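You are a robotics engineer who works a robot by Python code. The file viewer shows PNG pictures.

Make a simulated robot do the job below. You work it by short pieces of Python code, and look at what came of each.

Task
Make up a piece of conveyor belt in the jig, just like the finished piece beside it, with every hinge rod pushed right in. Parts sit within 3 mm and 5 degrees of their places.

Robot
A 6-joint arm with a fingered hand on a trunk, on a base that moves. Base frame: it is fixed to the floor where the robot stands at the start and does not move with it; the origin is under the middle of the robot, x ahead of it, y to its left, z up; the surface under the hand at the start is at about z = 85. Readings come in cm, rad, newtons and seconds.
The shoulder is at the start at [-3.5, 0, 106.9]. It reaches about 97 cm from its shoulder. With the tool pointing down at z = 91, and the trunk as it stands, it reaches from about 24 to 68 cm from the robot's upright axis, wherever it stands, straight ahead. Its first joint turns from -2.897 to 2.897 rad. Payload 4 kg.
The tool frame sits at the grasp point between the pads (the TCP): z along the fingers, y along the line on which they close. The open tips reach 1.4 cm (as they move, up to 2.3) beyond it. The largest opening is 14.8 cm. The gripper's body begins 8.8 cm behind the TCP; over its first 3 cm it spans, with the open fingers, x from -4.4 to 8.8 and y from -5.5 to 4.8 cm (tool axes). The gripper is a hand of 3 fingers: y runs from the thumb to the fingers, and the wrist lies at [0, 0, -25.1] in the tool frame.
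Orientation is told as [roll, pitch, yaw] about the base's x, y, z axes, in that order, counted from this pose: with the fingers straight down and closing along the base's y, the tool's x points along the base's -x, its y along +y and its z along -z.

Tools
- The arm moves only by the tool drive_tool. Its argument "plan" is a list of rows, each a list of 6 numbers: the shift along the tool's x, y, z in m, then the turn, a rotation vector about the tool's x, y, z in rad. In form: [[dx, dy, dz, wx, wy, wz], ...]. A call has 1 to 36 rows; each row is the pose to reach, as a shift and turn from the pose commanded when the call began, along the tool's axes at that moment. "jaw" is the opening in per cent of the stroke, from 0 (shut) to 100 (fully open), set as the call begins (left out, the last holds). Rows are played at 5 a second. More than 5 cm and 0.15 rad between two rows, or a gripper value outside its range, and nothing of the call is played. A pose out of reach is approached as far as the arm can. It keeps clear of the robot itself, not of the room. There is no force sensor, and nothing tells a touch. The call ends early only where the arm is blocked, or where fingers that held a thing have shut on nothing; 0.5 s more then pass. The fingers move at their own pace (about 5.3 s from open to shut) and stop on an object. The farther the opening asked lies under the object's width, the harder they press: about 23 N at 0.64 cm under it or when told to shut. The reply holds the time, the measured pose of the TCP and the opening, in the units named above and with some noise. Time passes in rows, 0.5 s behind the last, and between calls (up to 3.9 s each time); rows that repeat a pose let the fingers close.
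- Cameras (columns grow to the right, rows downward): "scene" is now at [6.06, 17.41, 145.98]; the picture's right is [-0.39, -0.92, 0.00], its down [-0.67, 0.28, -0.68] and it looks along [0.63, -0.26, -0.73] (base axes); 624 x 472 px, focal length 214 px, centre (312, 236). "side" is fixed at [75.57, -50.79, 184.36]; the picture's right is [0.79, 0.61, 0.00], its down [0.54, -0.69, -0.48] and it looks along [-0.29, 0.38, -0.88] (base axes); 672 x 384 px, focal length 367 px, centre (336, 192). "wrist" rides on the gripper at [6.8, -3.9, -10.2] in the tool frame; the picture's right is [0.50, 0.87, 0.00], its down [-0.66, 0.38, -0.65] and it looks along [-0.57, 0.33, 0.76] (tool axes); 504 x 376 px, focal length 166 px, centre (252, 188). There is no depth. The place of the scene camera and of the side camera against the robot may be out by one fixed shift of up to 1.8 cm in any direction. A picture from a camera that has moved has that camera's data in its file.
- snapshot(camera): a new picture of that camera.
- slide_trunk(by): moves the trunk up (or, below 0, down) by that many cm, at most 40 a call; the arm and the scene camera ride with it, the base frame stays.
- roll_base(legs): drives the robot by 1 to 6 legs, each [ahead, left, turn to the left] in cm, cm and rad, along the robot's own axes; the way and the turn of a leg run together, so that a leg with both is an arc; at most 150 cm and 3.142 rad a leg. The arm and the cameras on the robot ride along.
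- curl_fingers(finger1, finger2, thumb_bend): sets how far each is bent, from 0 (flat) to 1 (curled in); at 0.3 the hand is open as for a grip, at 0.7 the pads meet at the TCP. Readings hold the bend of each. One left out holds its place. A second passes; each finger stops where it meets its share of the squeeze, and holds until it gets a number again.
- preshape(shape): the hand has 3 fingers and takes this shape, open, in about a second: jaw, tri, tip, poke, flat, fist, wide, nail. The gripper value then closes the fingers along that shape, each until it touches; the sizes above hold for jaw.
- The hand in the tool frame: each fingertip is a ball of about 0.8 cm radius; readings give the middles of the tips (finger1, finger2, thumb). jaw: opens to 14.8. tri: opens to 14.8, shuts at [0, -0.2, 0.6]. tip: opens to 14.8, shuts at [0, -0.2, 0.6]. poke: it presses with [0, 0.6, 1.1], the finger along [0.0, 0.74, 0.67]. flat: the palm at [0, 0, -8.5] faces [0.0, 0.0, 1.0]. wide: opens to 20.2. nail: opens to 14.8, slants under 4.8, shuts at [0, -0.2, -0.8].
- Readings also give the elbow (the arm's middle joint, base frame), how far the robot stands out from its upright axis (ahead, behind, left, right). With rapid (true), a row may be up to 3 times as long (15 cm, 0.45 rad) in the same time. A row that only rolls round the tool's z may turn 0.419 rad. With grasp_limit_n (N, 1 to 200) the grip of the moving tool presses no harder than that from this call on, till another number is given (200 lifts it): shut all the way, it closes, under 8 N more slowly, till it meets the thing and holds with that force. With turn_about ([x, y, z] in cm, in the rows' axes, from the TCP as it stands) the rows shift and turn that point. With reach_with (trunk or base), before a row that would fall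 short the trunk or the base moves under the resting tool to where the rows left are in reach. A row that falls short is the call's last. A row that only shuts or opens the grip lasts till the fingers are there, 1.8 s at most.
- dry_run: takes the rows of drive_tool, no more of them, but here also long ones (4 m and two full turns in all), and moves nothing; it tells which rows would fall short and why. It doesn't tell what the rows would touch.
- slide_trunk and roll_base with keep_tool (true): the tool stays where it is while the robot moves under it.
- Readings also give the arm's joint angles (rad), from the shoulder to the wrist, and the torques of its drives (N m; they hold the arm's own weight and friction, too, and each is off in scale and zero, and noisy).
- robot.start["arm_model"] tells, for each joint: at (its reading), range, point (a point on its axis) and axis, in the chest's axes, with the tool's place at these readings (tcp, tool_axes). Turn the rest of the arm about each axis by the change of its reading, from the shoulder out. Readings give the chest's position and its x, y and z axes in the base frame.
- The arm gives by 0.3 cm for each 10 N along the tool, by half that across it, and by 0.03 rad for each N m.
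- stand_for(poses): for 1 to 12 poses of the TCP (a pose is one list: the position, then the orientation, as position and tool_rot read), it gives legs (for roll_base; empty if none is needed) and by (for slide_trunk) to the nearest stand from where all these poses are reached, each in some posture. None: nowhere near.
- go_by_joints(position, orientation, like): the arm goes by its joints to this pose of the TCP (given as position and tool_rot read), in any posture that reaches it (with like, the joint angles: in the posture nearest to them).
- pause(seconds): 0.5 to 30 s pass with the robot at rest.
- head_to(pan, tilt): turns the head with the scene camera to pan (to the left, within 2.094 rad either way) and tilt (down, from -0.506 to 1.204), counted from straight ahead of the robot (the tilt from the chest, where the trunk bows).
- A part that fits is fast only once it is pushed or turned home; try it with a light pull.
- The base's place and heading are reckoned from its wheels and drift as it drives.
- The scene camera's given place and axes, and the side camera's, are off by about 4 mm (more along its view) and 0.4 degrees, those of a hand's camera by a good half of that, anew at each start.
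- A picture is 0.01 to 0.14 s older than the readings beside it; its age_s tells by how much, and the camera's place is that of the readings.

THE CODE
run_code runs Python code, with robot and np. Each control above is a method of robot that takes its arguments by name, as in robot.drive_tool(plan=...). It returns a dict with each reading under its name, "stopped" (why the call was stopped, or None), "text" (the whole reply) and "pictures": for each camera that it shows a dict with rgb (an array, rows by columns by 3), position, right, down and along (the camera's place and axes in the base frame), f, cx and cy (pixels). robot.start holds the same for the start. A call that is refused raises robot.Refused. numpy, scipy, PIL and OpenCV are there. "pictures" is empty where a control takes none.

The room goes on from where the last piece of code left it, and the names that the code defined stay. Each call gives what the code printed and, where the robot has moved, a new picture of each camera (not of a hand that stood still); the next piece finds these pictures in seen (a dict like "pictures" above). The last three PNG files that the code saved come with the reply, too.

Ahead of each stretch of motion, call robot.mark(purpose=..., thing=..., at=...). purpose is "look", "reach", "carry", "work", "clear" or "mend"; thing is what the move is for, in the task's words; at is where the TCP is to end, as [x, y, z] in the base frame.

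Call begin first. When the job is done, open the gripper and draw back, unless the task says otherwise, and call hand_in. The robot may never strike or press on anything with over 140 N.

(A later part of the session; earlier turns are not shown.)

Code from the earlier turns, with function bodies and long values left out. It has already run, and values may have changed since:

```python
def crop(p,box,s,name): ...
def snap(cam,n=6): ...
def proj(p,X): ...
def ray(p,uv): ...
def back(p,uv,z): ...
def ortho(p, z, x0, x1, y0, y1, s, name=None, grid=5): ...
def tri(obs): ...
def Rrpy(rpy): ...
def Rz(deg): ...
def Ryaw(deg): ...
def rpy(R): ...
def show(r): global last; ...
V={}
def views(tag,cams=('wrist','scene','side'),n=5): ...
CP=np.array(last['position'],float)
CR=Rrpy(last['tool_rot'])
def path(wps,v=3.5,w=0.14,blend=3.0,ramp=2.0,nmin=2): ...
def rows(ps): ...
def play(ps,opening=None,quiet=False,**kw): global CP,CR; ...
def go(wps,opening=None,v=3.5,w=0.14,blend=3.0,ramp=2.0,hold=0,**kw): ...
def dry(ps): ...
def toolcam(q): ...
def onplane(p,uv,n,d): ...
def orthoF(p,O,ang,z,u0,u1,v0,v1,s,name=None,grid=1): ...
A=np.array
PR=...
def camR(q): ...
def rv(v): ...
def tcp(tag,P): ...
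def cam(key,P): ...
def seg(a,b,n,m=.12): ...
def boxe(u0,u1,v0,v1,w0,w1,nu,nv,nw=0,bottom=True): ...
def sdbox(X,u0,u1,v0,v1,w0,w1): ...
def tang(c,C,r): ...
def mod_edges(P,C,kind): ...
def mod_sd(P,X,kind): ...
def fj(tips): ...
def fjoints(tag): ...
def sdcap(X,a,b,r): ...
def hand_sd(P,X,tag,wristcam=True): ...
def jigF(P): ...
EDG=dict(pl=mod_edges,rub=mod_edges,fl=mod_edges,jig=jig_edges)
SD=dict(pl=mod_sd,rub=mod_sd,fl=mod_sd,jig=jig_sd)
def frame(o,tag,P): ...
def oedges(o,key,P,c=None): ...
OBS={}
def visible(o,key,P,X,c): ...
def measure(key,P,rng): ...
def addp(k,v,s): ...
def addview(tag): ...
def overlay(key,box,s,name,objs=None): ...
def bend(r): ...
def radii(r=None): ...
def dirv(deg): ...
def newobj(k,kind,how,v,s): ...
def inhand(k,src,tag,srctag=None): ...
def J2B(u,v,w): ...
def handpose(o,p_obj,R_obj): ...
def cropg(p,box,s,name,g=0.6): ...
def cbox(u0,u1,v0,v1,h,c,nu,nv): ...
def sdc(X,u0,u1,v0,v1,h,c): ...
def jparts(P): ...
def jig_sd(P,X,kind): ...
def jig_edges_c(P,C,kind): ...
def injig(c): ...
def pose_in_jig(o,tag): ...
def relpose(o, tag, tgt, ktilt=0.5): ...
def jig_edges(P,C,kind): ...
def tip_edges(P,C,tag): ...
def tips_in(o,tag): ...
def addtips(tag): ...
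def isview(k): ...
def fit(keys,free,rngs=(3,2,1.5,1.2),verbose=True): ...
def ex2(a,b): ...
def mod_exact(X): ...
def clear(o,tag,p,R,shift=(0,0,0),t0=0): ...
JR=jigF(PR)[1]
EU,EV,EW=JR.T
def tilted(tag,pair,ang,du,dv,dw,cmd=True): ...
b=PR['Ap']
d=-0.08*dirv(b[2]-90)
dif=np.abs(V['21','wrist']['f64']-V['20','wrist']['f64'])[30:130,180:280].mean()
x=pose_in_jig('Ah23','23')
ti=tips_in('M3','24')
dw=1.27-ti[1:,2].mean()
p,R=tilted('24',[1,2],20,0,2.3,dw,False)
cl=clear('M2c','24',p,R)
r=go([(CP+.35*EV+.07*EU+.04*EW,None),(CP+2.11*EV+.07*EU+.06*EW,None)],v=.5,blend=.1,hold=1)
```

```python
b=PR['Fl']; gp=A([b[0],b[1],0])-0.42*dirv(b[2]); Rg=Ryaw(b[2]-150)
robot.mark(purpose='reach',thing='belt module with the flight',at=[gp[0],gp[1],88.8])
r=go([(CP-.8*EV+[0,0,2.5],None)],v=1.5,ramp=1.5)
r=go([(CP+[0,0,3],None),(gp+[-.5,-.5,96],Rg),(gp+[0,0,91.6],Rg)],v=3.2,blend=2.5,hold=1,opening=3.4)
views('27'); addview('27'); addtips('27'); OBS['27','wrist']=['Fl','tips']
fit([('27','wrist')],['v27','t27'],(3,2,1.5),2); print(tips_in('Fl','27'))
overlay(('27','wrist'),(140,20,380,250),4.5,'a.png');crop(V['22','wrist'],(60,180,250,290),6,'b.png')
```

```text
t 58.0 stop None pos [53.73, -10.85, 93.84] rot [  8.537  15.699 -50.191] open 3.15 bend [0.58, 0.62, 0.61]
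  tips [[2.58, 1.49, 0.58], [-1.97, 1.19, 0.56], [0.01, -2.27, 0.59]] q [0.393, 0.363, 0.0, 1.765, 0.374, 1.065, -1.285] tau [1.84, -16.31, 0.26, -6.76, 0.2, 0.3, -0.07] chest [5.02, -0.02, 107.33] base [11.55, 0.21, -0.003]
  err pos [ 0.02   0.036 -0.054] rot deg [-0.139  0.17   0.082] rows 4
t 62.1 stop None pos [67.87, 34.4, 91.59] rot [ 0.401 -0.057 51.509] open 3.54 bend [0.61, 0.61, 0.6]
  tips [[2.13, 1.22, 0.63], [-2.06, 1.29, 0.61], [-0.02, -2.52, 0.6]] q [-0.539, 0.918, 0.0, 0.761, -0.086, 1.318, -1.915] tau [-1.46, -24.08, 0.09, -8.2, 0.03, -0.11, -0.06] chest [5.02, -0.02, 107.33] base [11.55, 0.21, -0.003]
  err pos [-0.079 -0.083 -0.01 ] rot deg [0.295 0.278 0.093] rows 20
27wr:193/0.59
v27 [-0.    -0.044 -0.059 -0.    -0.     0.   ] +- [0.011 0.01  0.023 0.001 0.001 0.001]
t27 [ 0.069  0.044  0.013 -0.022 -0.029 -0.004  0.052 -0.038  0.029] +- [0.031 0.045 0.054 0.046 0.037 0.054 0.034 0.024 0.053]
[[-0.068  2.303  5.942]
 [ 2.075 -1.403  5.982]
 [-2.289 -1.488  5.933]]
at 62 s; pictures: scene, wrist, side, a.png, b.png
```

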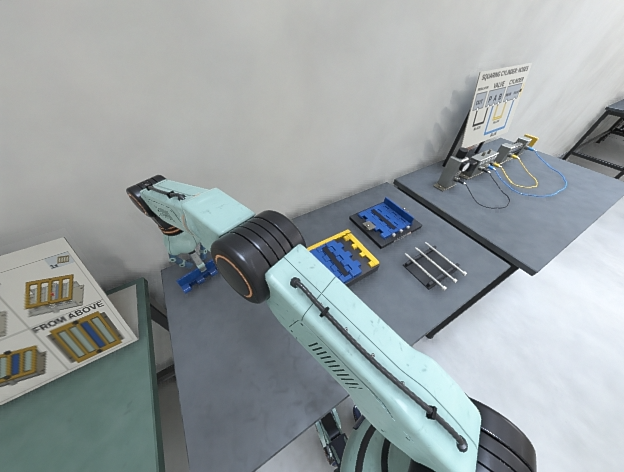

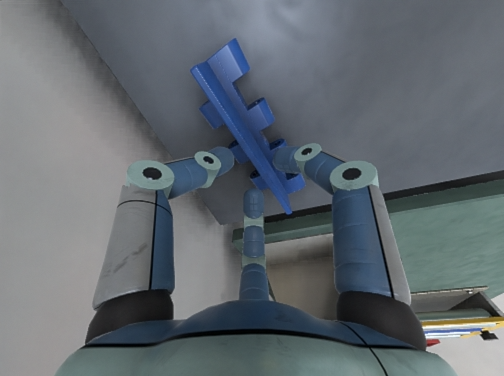

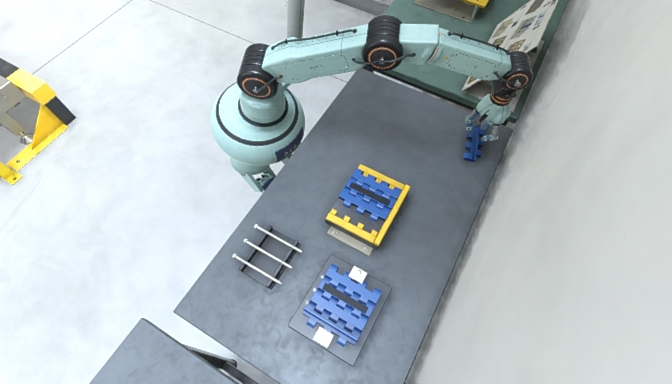

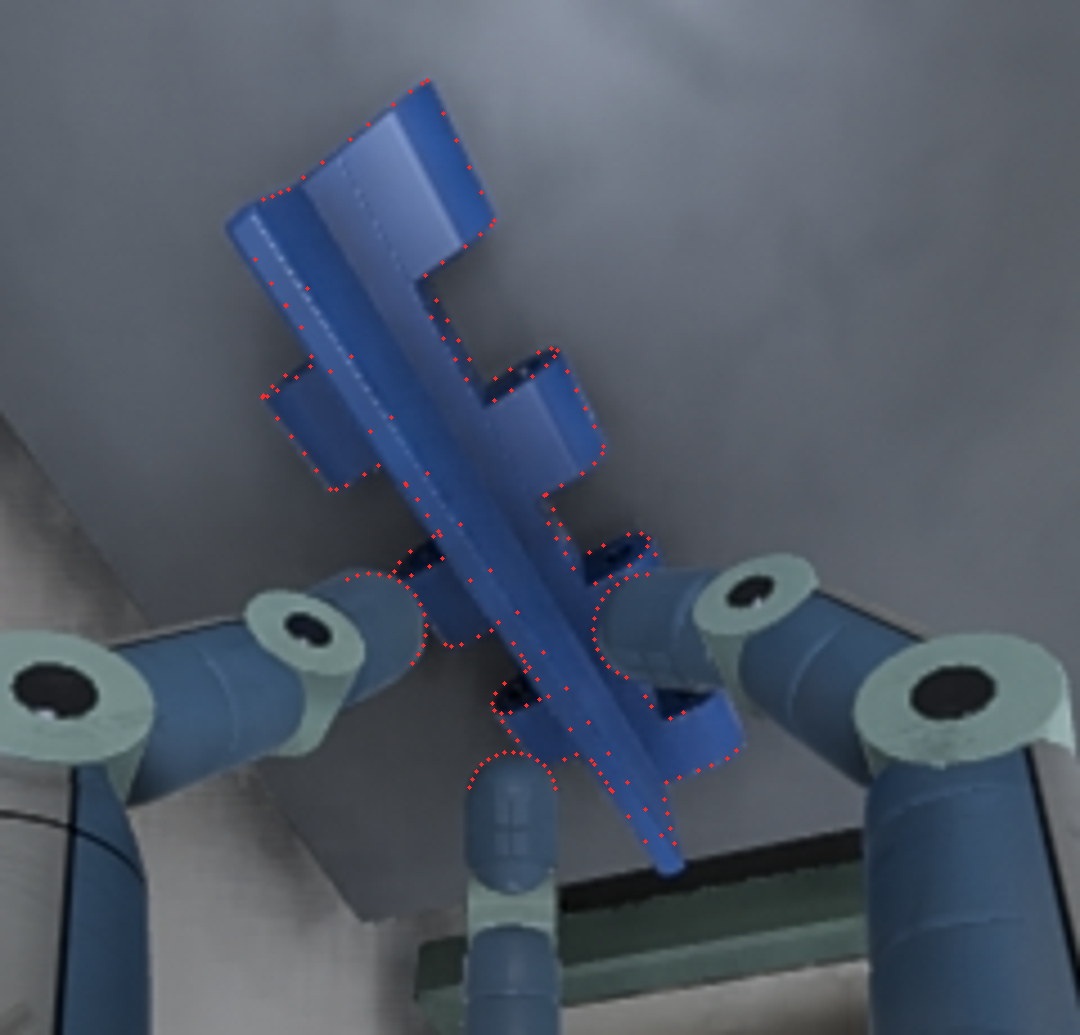

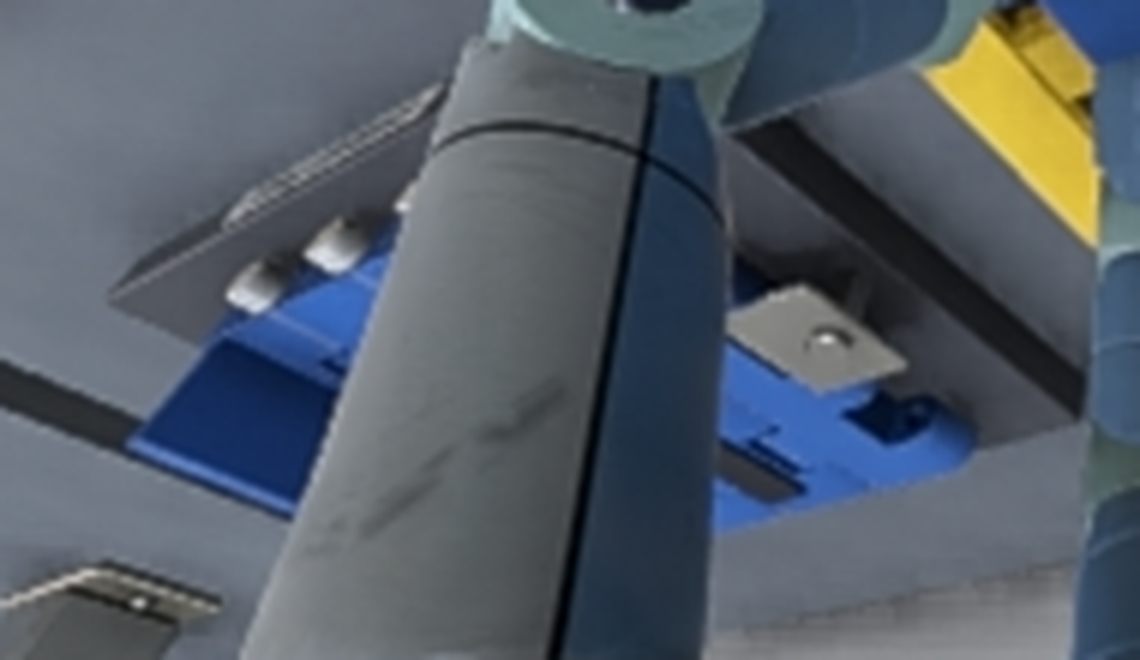

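```python
def fl_edges(P,C,kind):
    E=[mod_edges(P,C,'pl')]; T=P['md'][2]; a,c,h=P['fl']
    for t in tang((0,T+h-c),C[1:],c): E.append(seg((-a,*t),(a,*t),18,.02))
    E+=[seg((u,v,T),(u,v,T+h-c),5) for u in(-a,a) for v in(-c,c)]+[seg((-a,v,T),(a,v,T),12,.02) for v in(-c,c)]
    an=np.radians([45,90,135])
    for u in(-a,a): E.append(np.c_[np.full(3,u),c*np.cos(an),T+h-c+c*np.sin(an),np.zeros(3),-np.sin(an),np.cos(an)])
    return np.vstack(E)
def fl_sd(P,X,kind):
    T=P['md'][2]; a,c,h=P['fl']
    return np.minimum(mod_sd(P,X,'pl'),np.maximum(np.abs(X[...,0])-a,np.hypot(X[...,1],X[...,2]-np.clip(X[...,2],1,T+h-c))-c))
EDG['fl']=fl_edges;SD['fl']=fl_sd; addp('fl',[7.55,.28,3.2],[.1,.1,.3])
fit([('27','wrist'),('2','wrist'),('3','wrist'),('4','wrist')],['v27','t27','fl','Fl'],(2.5,2,1.5,1.2),2); ti=tips_in('Fl','27'); print(ti)
b=PR['Fl']; d=0.08*dirv(b[2]-90)-.22*dirv(b[2])
r=go([(CP+d+[0,0,-.8],None),(CP+d+[0,0,-2.65],None)],v=1.2,blend=.3)
r=play([(CP,CR)]*3,opening=0,grasp_limit_n=14); print(radii())
views('28',('wrist',)); addview('28'); inhand('Fh','Fl','28')
robot.mark(purpose='carry',thing='belt module with the flight',at=list(J2B(0,-6.1,3.9)))
r=go([(CP+[0,0,2.0],None)],v=1)
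views('29',('wrist',)); addview('29'); OBS['29','wrist']=['Fh']
fit([('29','wrist')],['Fh'],(5,4,3,2,1.5)); print(tips_in('Fh','29'))
overlay(('29','wrist'),(140,0,380,250),4.2,'a.png')
```

```text
27wr:199/0.41 2wr:389/0.35 3wr:297/0.29 4wr:302/0.31
v27 [ 0.026 -0.034 -0.044 -0.    -0.     0.   ] +- [0.019 0.015 0.024 0.001 0.001 0.001]
t27 [ 0.063  0.032  0.015 -0.019 -0.026 -0.003  0.032 -0.023  0.019] +- [0.032 0.046 0.054 0.046 0.038 0.054 0.036 0.023 0.053]
fl [7.529 0.269 3.087] +- [0.014 0.019 0.027]
Fl [ 67.574  34.336 201.256] +- [0.016 0.012 0.116]
[[-0.083  2.281  5.954]
 [ 2.079 -1.403  5.995]
 [-2.263 -1.515  5.958]]
t 63.3 stop None pos [68.02, 34.45, 88.8] rot [ 0.286  0.    51.394] open 3.54 bend [0.61, 0.61, 0.6]
  tips [[2.13, 1.22, 0.63], [-2.06, 1.29, 0.61], [-0.02, -2.52, 0.6]] q [-0.536, 0.951, 0.0, 0.771, -0.086, 1.272, -1.915] tau [-1.67, -24.45, 0.15, -8.16, 0.01, -0.14, -0.07] chest [5.02, -0.02, 107.33] base [11.55, 0.21, -0.003]
  err pos [-0.105 -0.188 -0.15 ] rot deg [ 0.179  0.224 -0.022] rows 5
t 65.5 stop None pos [68.02, 34.47, 88.79] rot [ 0.344 -0.057 51.566] open 0.45 bend [0.68, 0.71, 0.69]
  tips [[1.08, 0.69, 0.6], [-0.61, 0.19, 0.52], [-0.03, -0.84, 0.53]] q [-0.536, 0.951, 0.0, 0.771, -0.086, 1.272, -1.915] tau [-1.78, -24.54, 0.39, -8.72, -0.01, -0.04, -0.03] chest [5.02, -0.02, 107.33] base [11.55, 0.21, -0.003]
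  err pos [-0.105 -0.168 -0.16 ] rot deg [0.259 0.233 0.15 ] rows 3
[[1.28, 0.6], [0.64, 0.52], [0.84, 0.53]]
t 66.6 stop None pos [67.84, 34.64, 90.96] rot [ 0.286 -0.172 51.566] open 0.42 bend [0.68, 0.71, 0.69]
  tips [[1.08, 0.69, 0.6], [-0.61, 0.19, 0.52], [0.03, -0.69, 0.53]] q [-0.539, 0.93, 0.0, 0.752, -0.086, 1.311, -1.913] tau [-1.96, -23.65, 0.21, -8.98, 0.08, 0.04, -0.11] chest [5.02, -0.02, 107.33] base [11.55, 0.21, -0.003]
  err pos [-0.285  0.002  0.01 ] rot deg [0.313 0.117 0.15 ] rows 4
29wr:137/0.54
Fh [ 0.054  0.344 -3.803 -1.213  0.207 -1.383] +- [0.012 0.014 0.03  0.295 0.253 0.12 ]
[[-0.032  0.869  3.224]
 [ 0.427 -0.834  3.269]
 [-0.658 -0.75   3.252]]
at 67 s; pictures: scene, wrist, side, a.png
```

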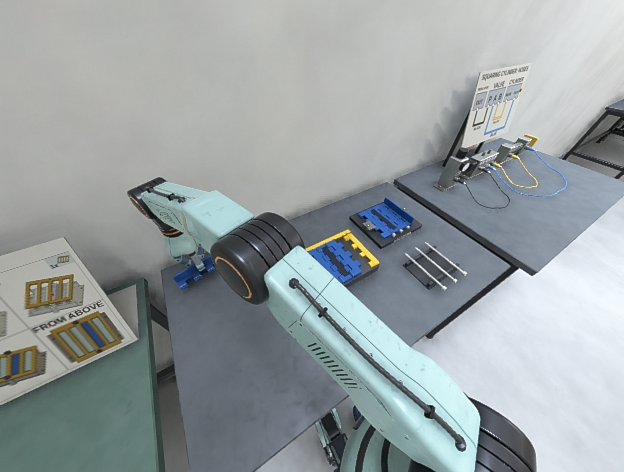

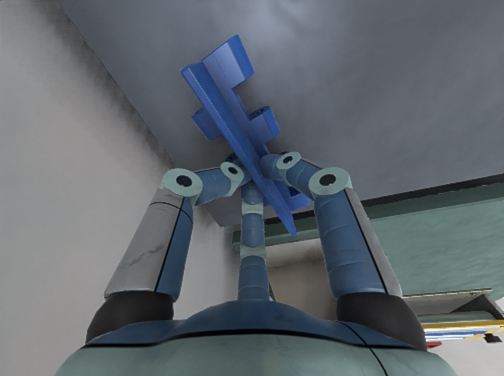

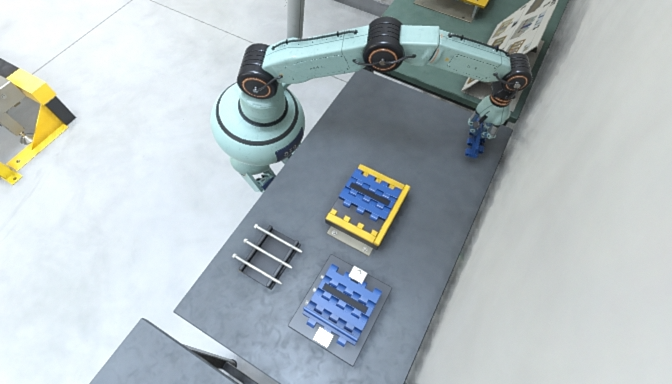

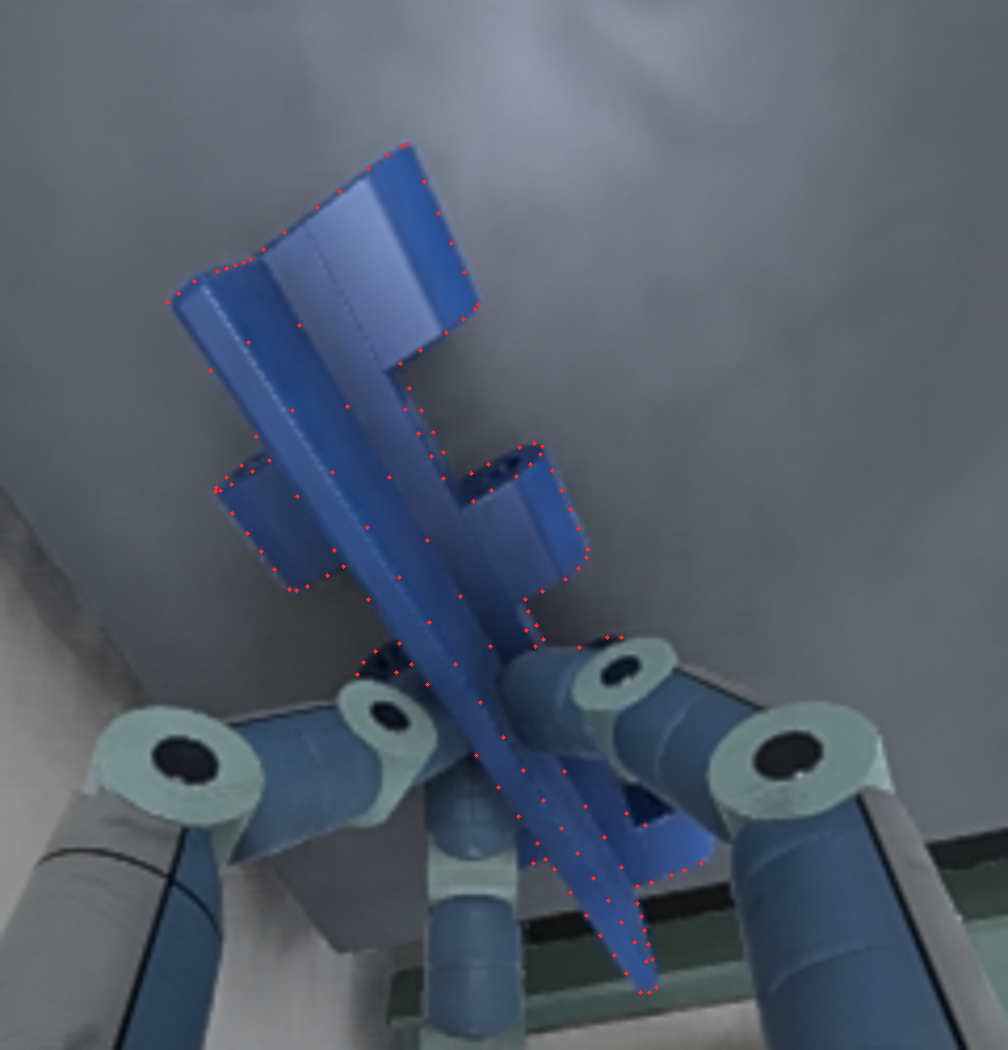

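```python
x=PR['Fh'].copy(); PR['Fh'][3]*=.4
p,R=handpose('Fh',J2B(-.05,-5.67,2.0),JR); PR['Fh']=x; print(p,np.degrees(rpy(R)))
r=go([(CP+[-3,-3,7],Ryaw(45)),(p+[0,0,2.8],R),(p,R)],v=3.2,w=.13,hold=1)
views('30'); addview('30'); inhand('Fh30','Fh','30'); OBS['30','wrist']=['Fh30','jig','M1c','M2c','M3c']
fit([('30','wrist')],['Fh30','v30'],(4,3,2,1.5),0);fit([('30','wrist')],['Fh30','v30','M1c','M2c','M3c'],(1.5,1.2,1),2); print(pose_in_jig('Fh30','30'))
overlay(('30','wrist'),(110,0,480,260),3.5,'a.png');crop(V['30','wrist'],(0,0,504,300),2.6,'b.png')
```

```text
[ 53.981 -13.395  94.951] [  0.734   0.216 -50.103]
t 71.0 stop None pos [53.98, -13.49, 94.66] rot [  0.802   0.516 -49.962] open 0.38 bend [0.67, 0.71, 0.69]
  tips [[1.08, 0.69, 0.6], [-0.61, 0.19, 0.52], [0.03, -0.69, 0.53]] q [0.311, 0.265, 0.0, 1.848, 0.089, 0.866, -1.065] tau [1.05, -16.45, 0.25, -7.44, -0.03, -0.09, -0.03] chest [5.04, -0.02, 107.33] base [11.55, 0.21, -0.003]
  err pos [-0.001 -0.095 -0.291] rot deg [0.274 0.141 0.14 ] rows 21
30wr:540/0.36
Fh30 [ 0.017  0.411 -3.71  -0.796  0.739  0.035] +- [0.012 0.015 0.029 0.257 0.264 0.125]
v30 [-0.025  0.1    0.033  0.001  0.     0.001] +- [0.012 0.012 0.014 0.001 0.001 0.001]
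M1c [-0.087  5.714 -0.004] +- [0.019 0.011 0.142]
M2c [-0.069  2.     0.117] +- [0.019 0.011 0.119]
M3c [-0.071 -1.835  0.213] +- [0.015 0.018 0.199]
[-0.131 -5.643  1.877 -1.209  0.817  0.23 ]
at 71 s; pictures: scene, wrist, side, a.png, b.png
```

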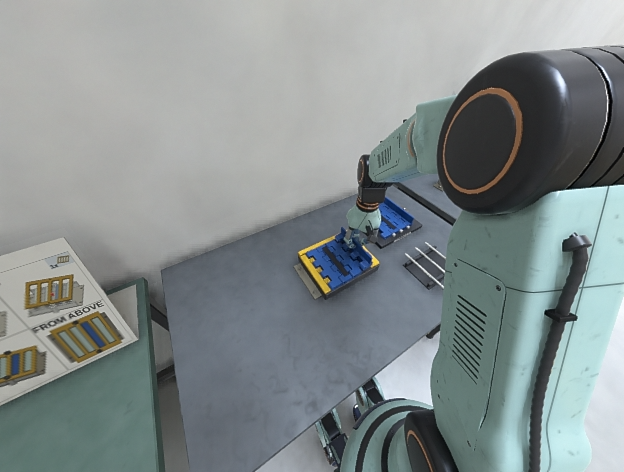

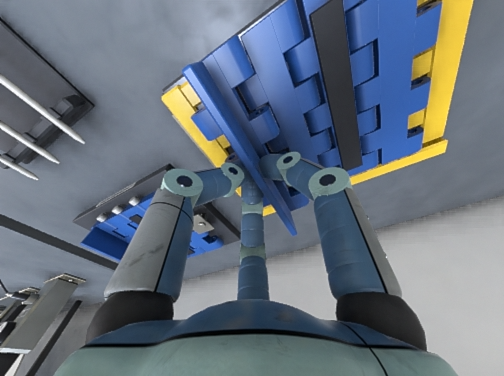

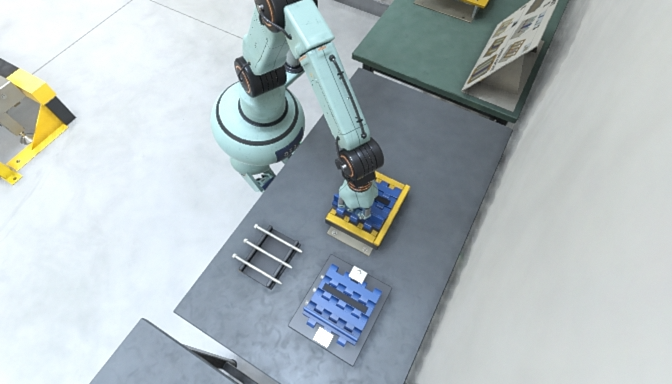

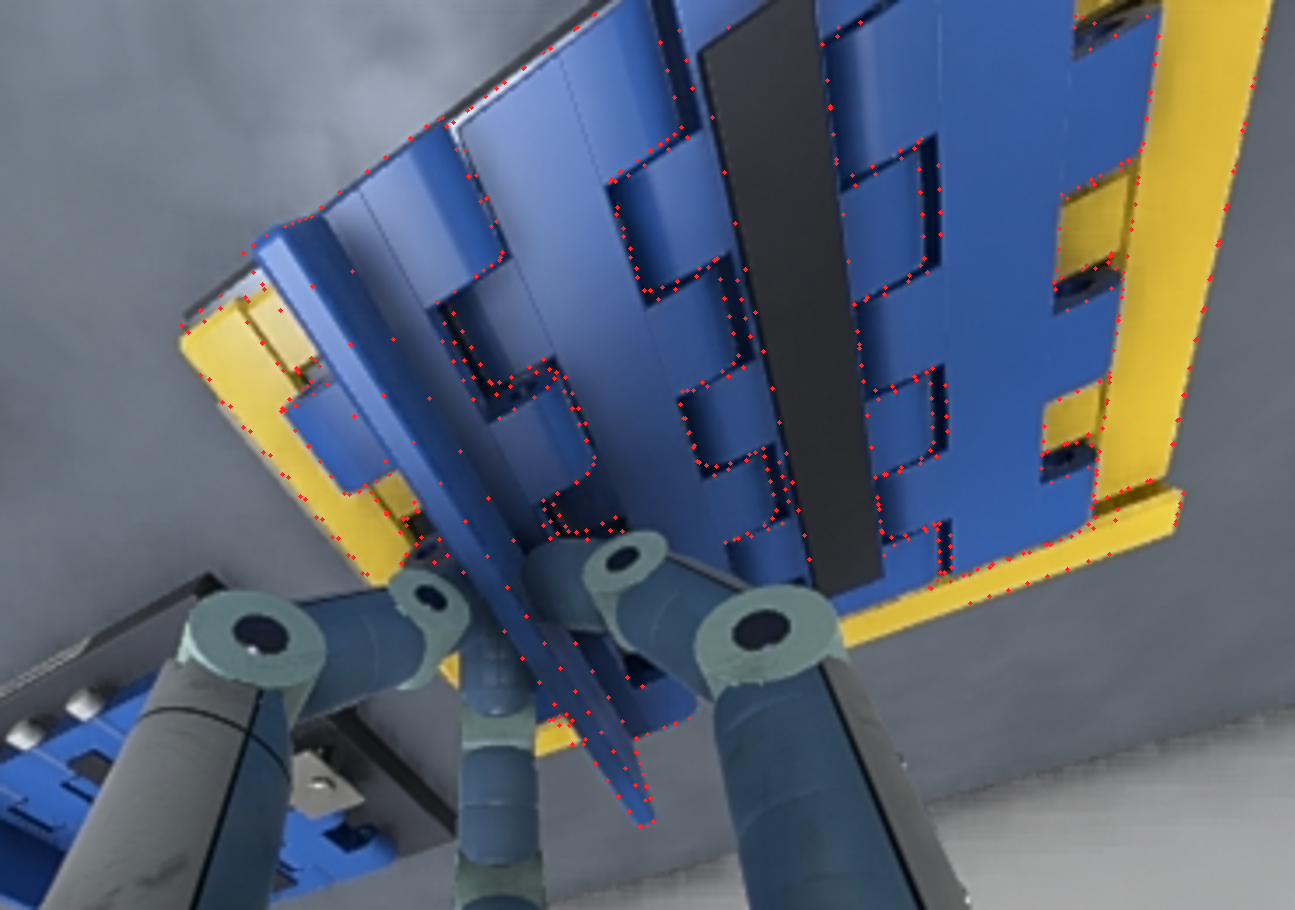

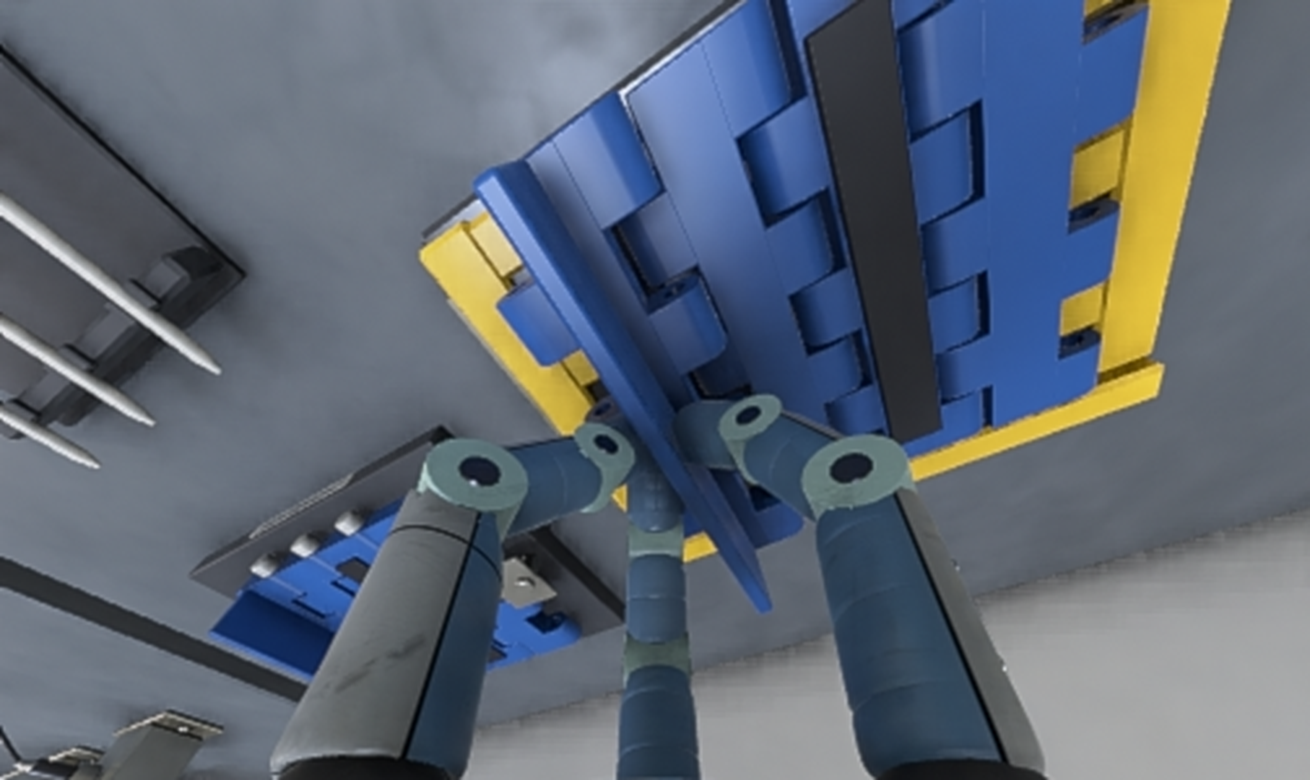

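```python
r=go([relpose('Fh30','30',(-.08,-5.67,1.65)),relpose('Fh30','30',(-.08,-5.67,1.0))],v=.4,blend=.1,ramp=1.5)
views('31',('wrist',)); addview('31'); inhand('Fh31','Fh30','31'); OBS['31','wrist']=['Fh31','jig','M1c','M2c','M3c']
fit([('31','wrist')],['Fh31','v31'],(3,2,1.5,1.2),2); x=pose_in_jig('Fh31','31'); print(x)
overlay(('31','wrist'),(110,0,480,260),3.5,'a.png')
assert x[2]<1.2 and abs(x[3])<3 and abs(x[4])<2
r=go([relpose('Fh31','31',(-.07,-5.66,0.0))],v=.4,ramp=1.5,hold=1)
views('32',('wrist',)); addview('32'); inhand('Fh32','Fh31','32'); OBS['32','wrist']=['Fh32','jig','M1c','M2c','M3c']
fit([('32','wrist')],['Fh32','v32'],(3,2,1.5,1.2),2); x=pose_in_jig('Fh32','32'); print(x)
overlay(('32','wrist'),(110,0,480,260),3.5,'a.png')
```

```text
t 72.1 stop None pos [54.05, -13.43, 93.94] rot [  1.261   0.516 -50.363] open 0.38 bend [0.67, 0.71, 0.69]
  tips [[1.08, 0.69, 0.6], [-0.61, 0.19, 0.52], [0.03, -0.69, 0.53]] q [0.318, 0.278, 0.0, 1.857, 0.103, 0.846, -1.073] tau [0.99, -16.25, 0.21, -7.48, 0.02, -0.01, -0.04] chest [5.02, -0.03, 107.33] base [11.55, 0.21, -0.003]
  err pos [ 0.038  0.029 -0.129] rot deg [-0.089  0.105 -0.033] rows 4
31wr:547/0.39
Fh31 [ 0.02   0.47  -3.644 -0.116  0.334 -0.048] +- [0.012 0.015 0.029 0.246 0.239 0.119]
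v31 [ 0.002 -0.004 -0.011  0.     0.     0.   ] +- [0.008 0.007 0.012 0.001 0.001 0.001]
[-0.173 -5.696  1.203 -1.027  0.869 -0.236]
Traceback (most recent call last):
  File "code37", line 6, in <module>
    assert x[2]<1.2 and abs(x[3])<3 and abs(x[4])<2
           ^^^^^^^^^^^^^^^^^^^^^^^^^^^^^^^^^^^^^^^^
AssertionError
at 72 s; pictures: scene, wrist, side, a.png
```

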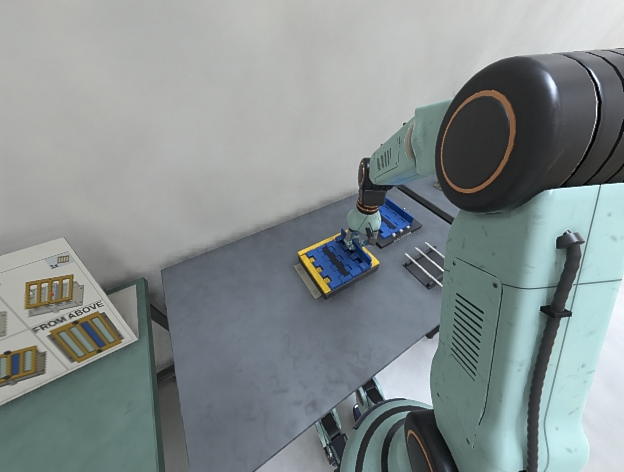

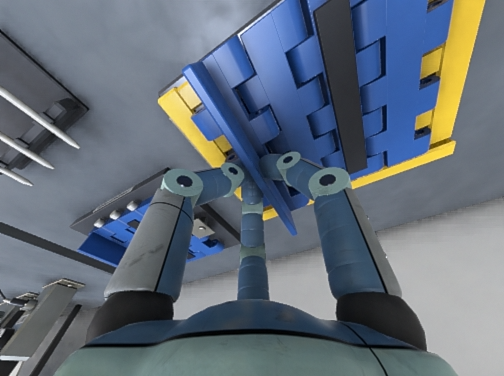

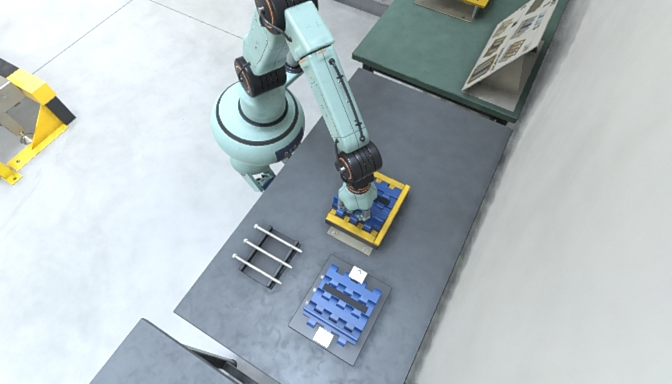

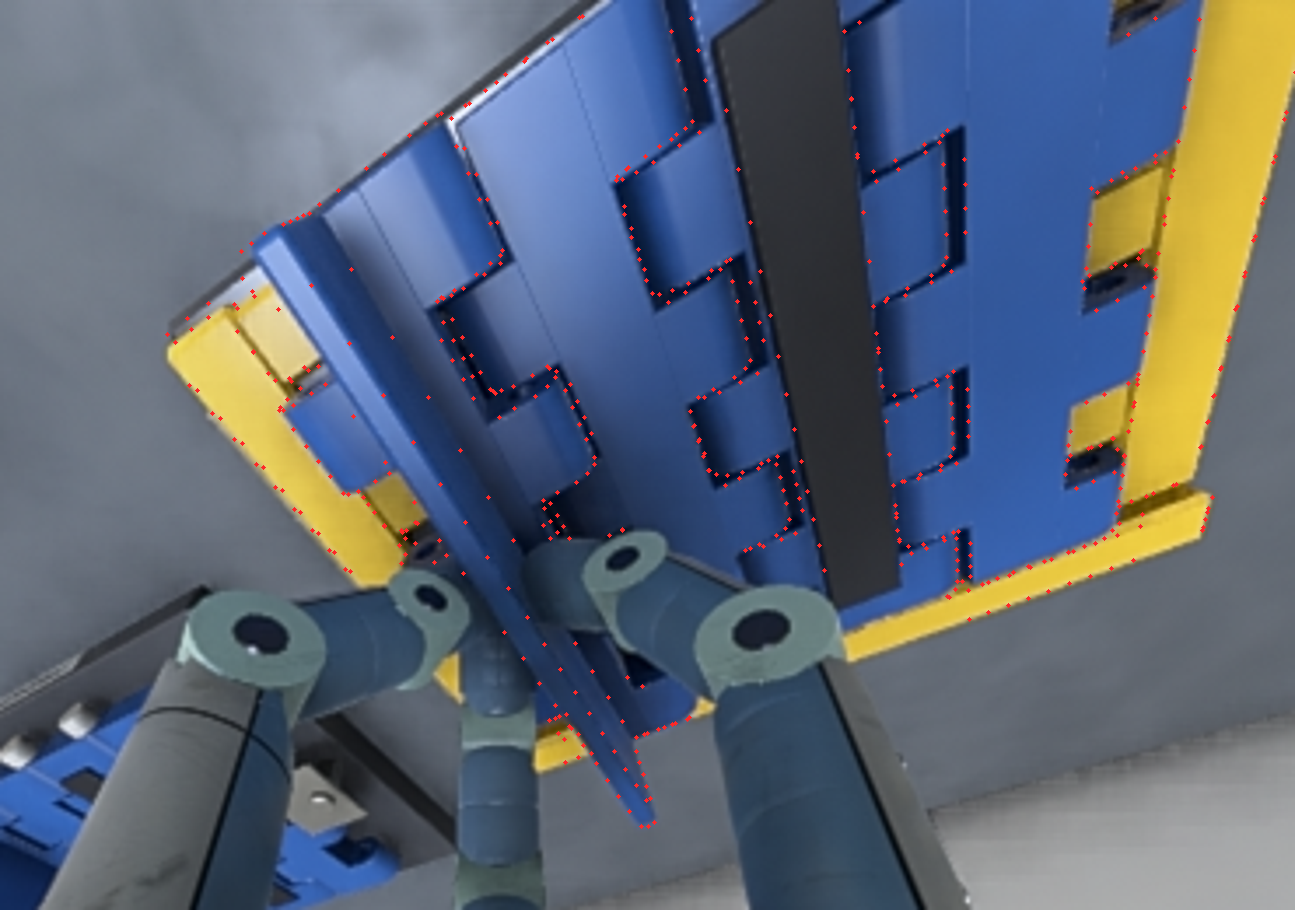

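```python
r=go([relpose('Fh31','31',(-.09,-5.67,1.05),.3),relpose('Fh31','31',(-.09,-5.67,0.08),.3)],v=.35,blend=.1,ramp=1.5,hold=1)
views('32',('wrist',)); addview('32'); inhand('Fh32','Fh31','32'); OBS['32','wrist']=['Fh32','jig','M1c','M2c','M3c']
fit([('32','wrist')],['Fh32','v32'],(3,2,1.5,1.2),2); x=pose_in_jig('Fh32','32'); print(x)
overlay(('32','wrist'),(110,0,480,260),3.5,'a.png')
```

```text
t 73.5 stop None pos [54.05, -13.5, 92.93] rot [  1.719   0.802 -49.905] open 0.38 bend [0.67, 0.71, 0.69]
  tips [[1.09, 0.57, 0.63], [-0.61, 0.19, 0.52], [0.03, -0.69, 0.53]] q [0.319, 0.297, 0.0, 1.866, 0.119, 0.817, -1.098] tau [1.11, -15.99, 0.2, -7.07, 0.14, 0.14, -0.08] chest [5.03, -0.03, 107.33] base [11.55, 0.21, -0.003]
  err pos [-0.028 -0.057 -0.014] rot deg [0.081 0.15  0.185] rows 6
32wr:540/0.41
Fh32 [-0.103  0.467 -3.544 -0.387  1.711  0.183] +- [0.012 0.015 0.031 0.259 0.254 0.105]
v32 [-0.026 -0.003 -0.049 -0.     0.     0.001] +- [0.007 0.006 0.01  0.001 0.001 0.001]
[-0.248 -5.7    0.162 -1.03   2.257  0.387]
at 74 s; pictures: scene, wrist, side, a.png
```

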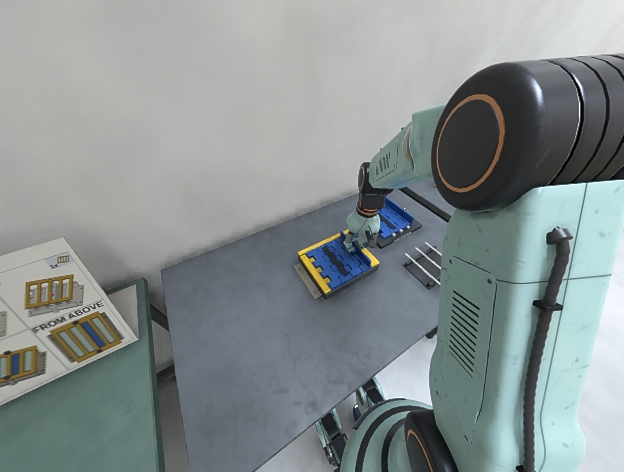

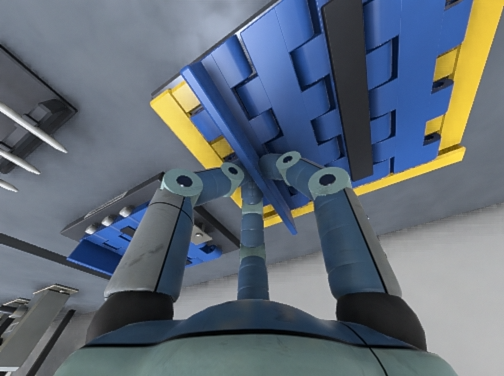

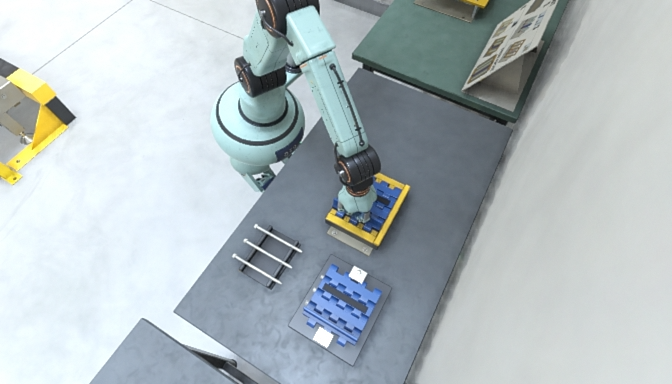

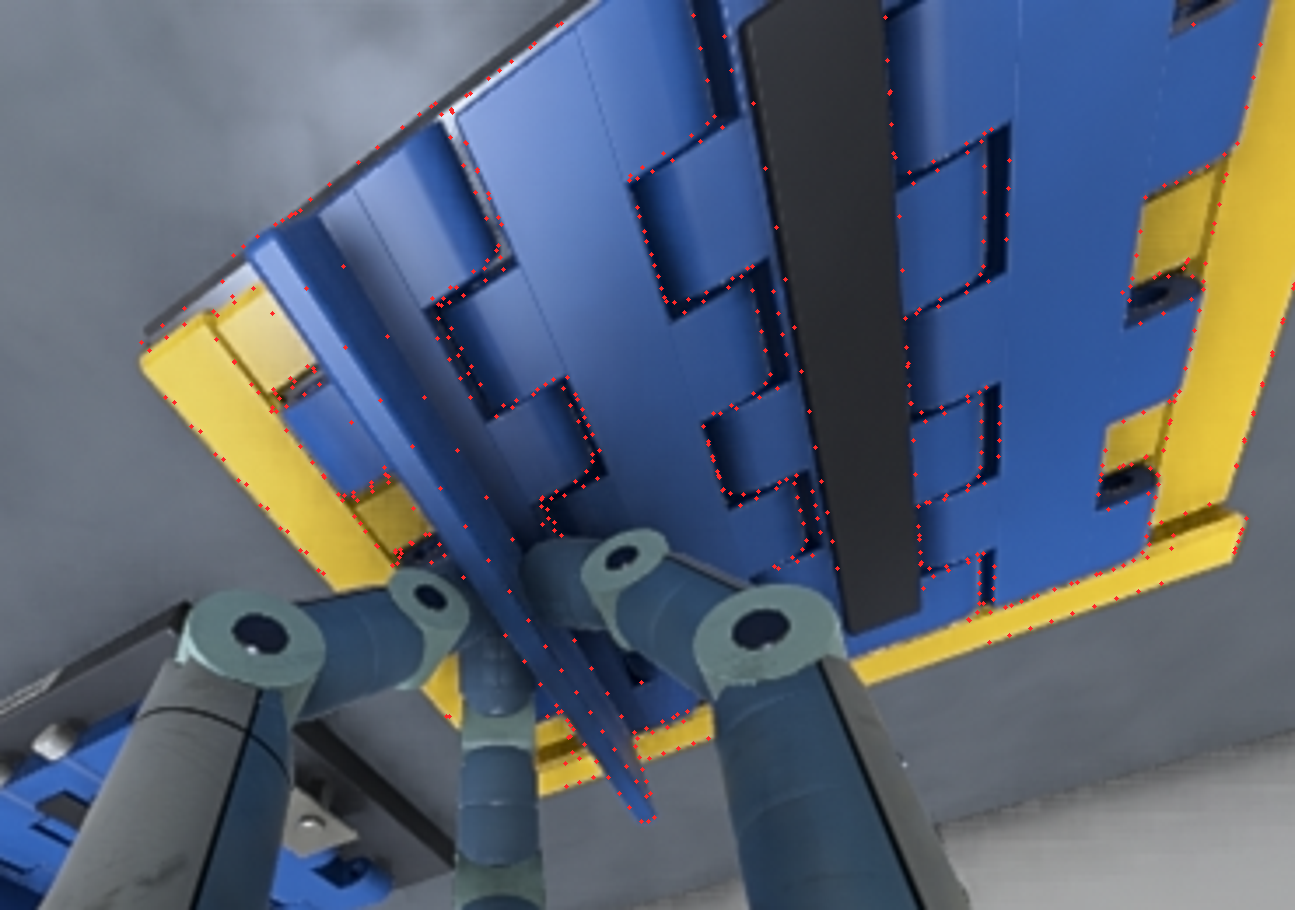

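```python
cropg(V['32','wrist'],(145,25,295,175),7,'a.png',.8);cropg(V['31','wrist'],(145,25,295,175),7,'b.png',.8)
c=injig(cam(('26','wrist'),PR)); ortho(c,0.0,-9,0,-12,-3,100,'c.png',1)
```

```text
at 74 s; pictures: a.png, b.png, c.png
```

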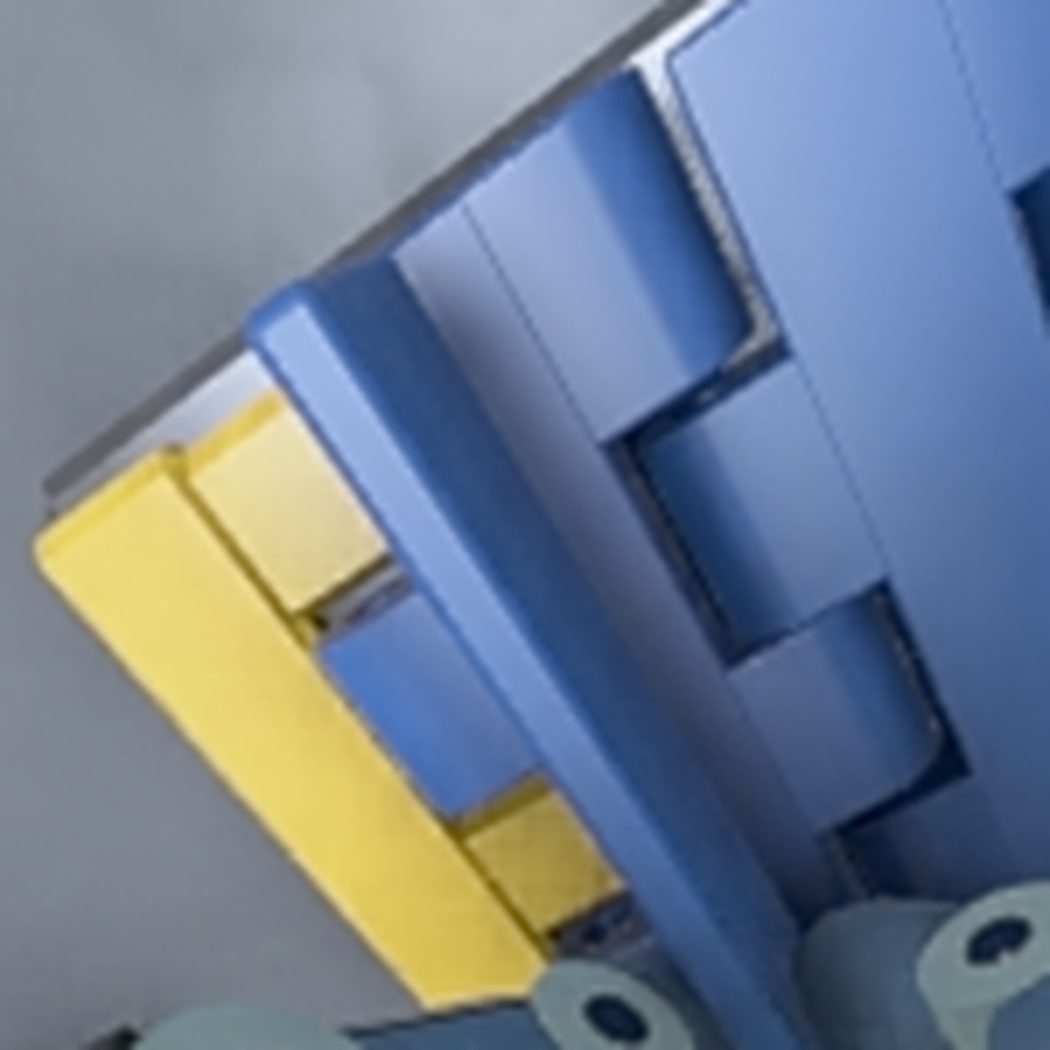

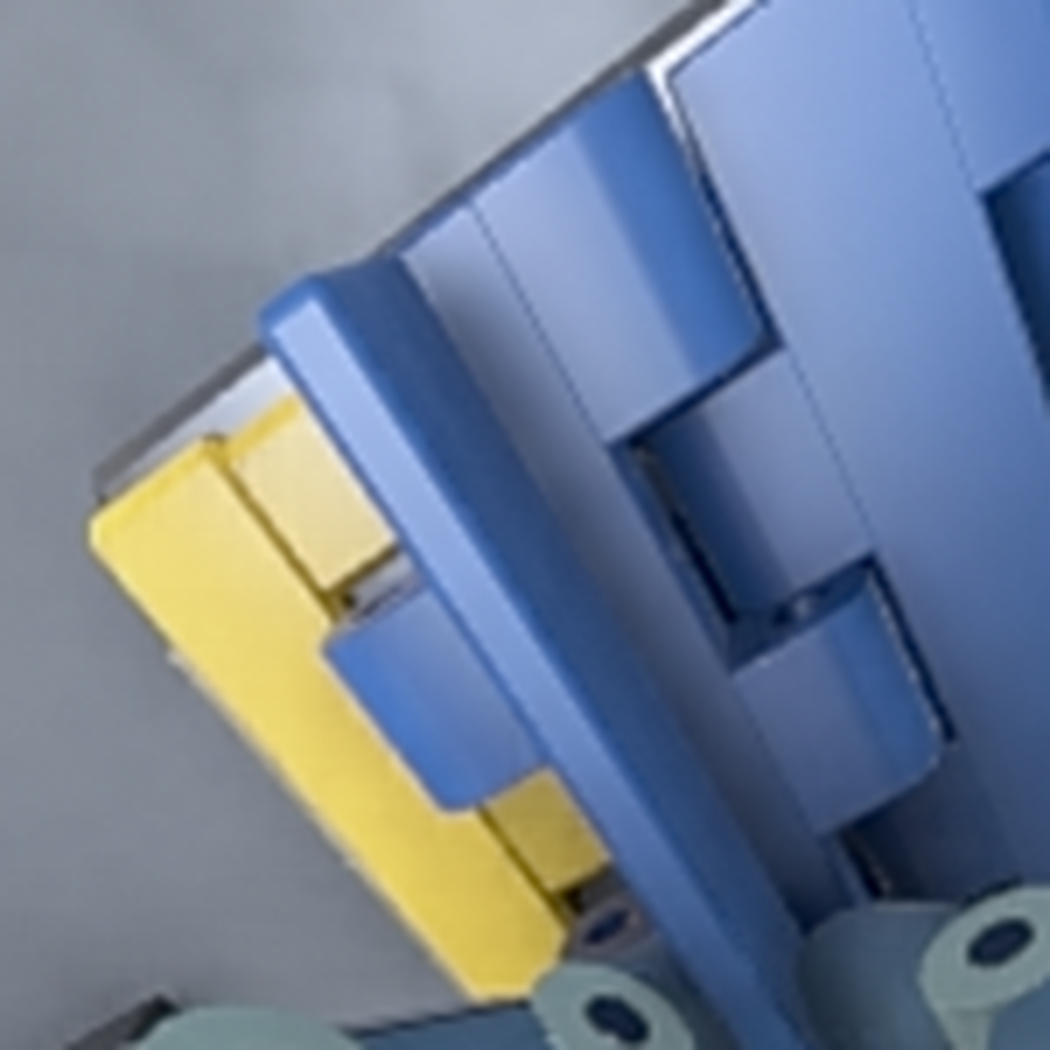

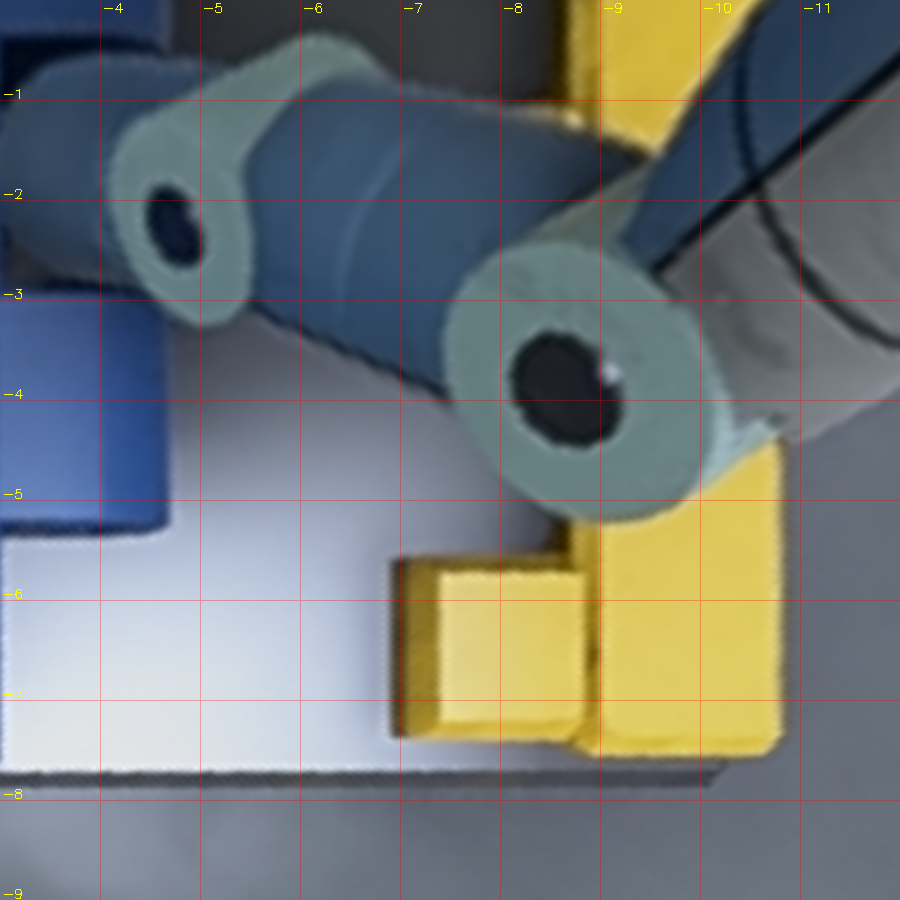

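```python
r=go([(CP+.1*EU+.04*EV-.12*EW,None)],v=.3,ramp=1)
robot.mark(purpose='clear',thing='belt module with the flight',at=list(CP+[0,0,5]))
r=play([(CP,CR)]*2,opening=2.6); print(radii())
views('33'); addview('33'); newobj('M4','fl','jig6',[-.12,-5.68,0,0,0,0],[.5,.5,.3,3,3,3]); OBS['33','wrist']=['M4','jig','M1c','M2c','M3c']
fit([('33','wrist')],['M4','v33'],(3,2,1.5,1.2),2)
newobj('M4','fl','injig',[-.12,-5.68,0],[.5,.5,3]);fit([('33','wrist')],['M4','v33','M3c','M2c','M1c'],(2,1.5,1.2),2)
overlay(('33','wrist'),(110,0,480,260),3.5,'a.png');cropg(V['33','scene'],(285,220,395,305),10,'b.png',.8)
```

```text
t 74.2 stop None pos [54.17, -13.45, 92.83] rot [  1.719   0.859 -49.905] open 0.39 bend [0.68, 0.71, 0.69]
  tips [[1.09, 0.57, 0.63], [-0.61, 0.19, 0.52], [0.03, -0.69, 0.53]] q [0.318, 0.3, 0.0, 1.862, 0.119, 0.819, -1.096] tau [1.44, -15.39, 0.29, -7.19, 0.18, -0.1, -0.1] chest [5.02, -0.02, 107.33] base [11.55, 0.21, -0.003]
  err pos [-0.002 -0.061  0.006] rot deg [0.125 0.187 0.185] rows 2
t 75.4 stop None pos [54.17, -13.44, 92.8] rot [  1.719   0.859 -49.905] open 2.83 bend [0.63, 0.63, 0.62]
  tips [[1.9, 1.06, 0.44], [-1.76, 1.0, 0.62], [0.03, -2.08, 0.62]] q [0.318, 0.3, 0.0, 1.862, 0.119, 0.817, -1.094] tau [1.06, -15.74, 0.08, -7.21, 0.05, -0.05, -0.08] chest [5.02, -0.02, 107.33] base [11.55, 0.21, -0.003]
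  err pos [-0.002 -0.051 -0.024] rot deg [0.125 0.187 0.185] rows 2
[[2.18, 0.44], [2.02, 0.62], [2.08, 0.62]]
33wr:551/0.42
M4 [-0.072 -5.566  0.032  0.602  0.779  0.476] +- [0.014 0.019 0.037 0.312 0.266 0.134]
v33 [-0.068 -0.029 -0.059 -0.     0.     0.   ] +- [0.007 0.006 0.01  0.001 0.001 0.001]
33wr:543/0.38
M4 [-0.044 -5.595  0.534] +- [0.012 0.013 0.103]
v33 [-0.053 -0.023 -0.06  -0.     0.     0.   ] +- [0.009 0.01  0.01  0.001 0.001 0.001]
M3c [-0.042 -1.833  0.167] +- [0.013 0.013 0.116]
M2c [-0.073  1.978  0.428] +- [0.017 0.012 0.151]
M1c [-0.078  5.717 -0.068] +- [0.016 0.011 0.139]
at 75 s; pictures: scene, wrist, side, a.png, b.png
```

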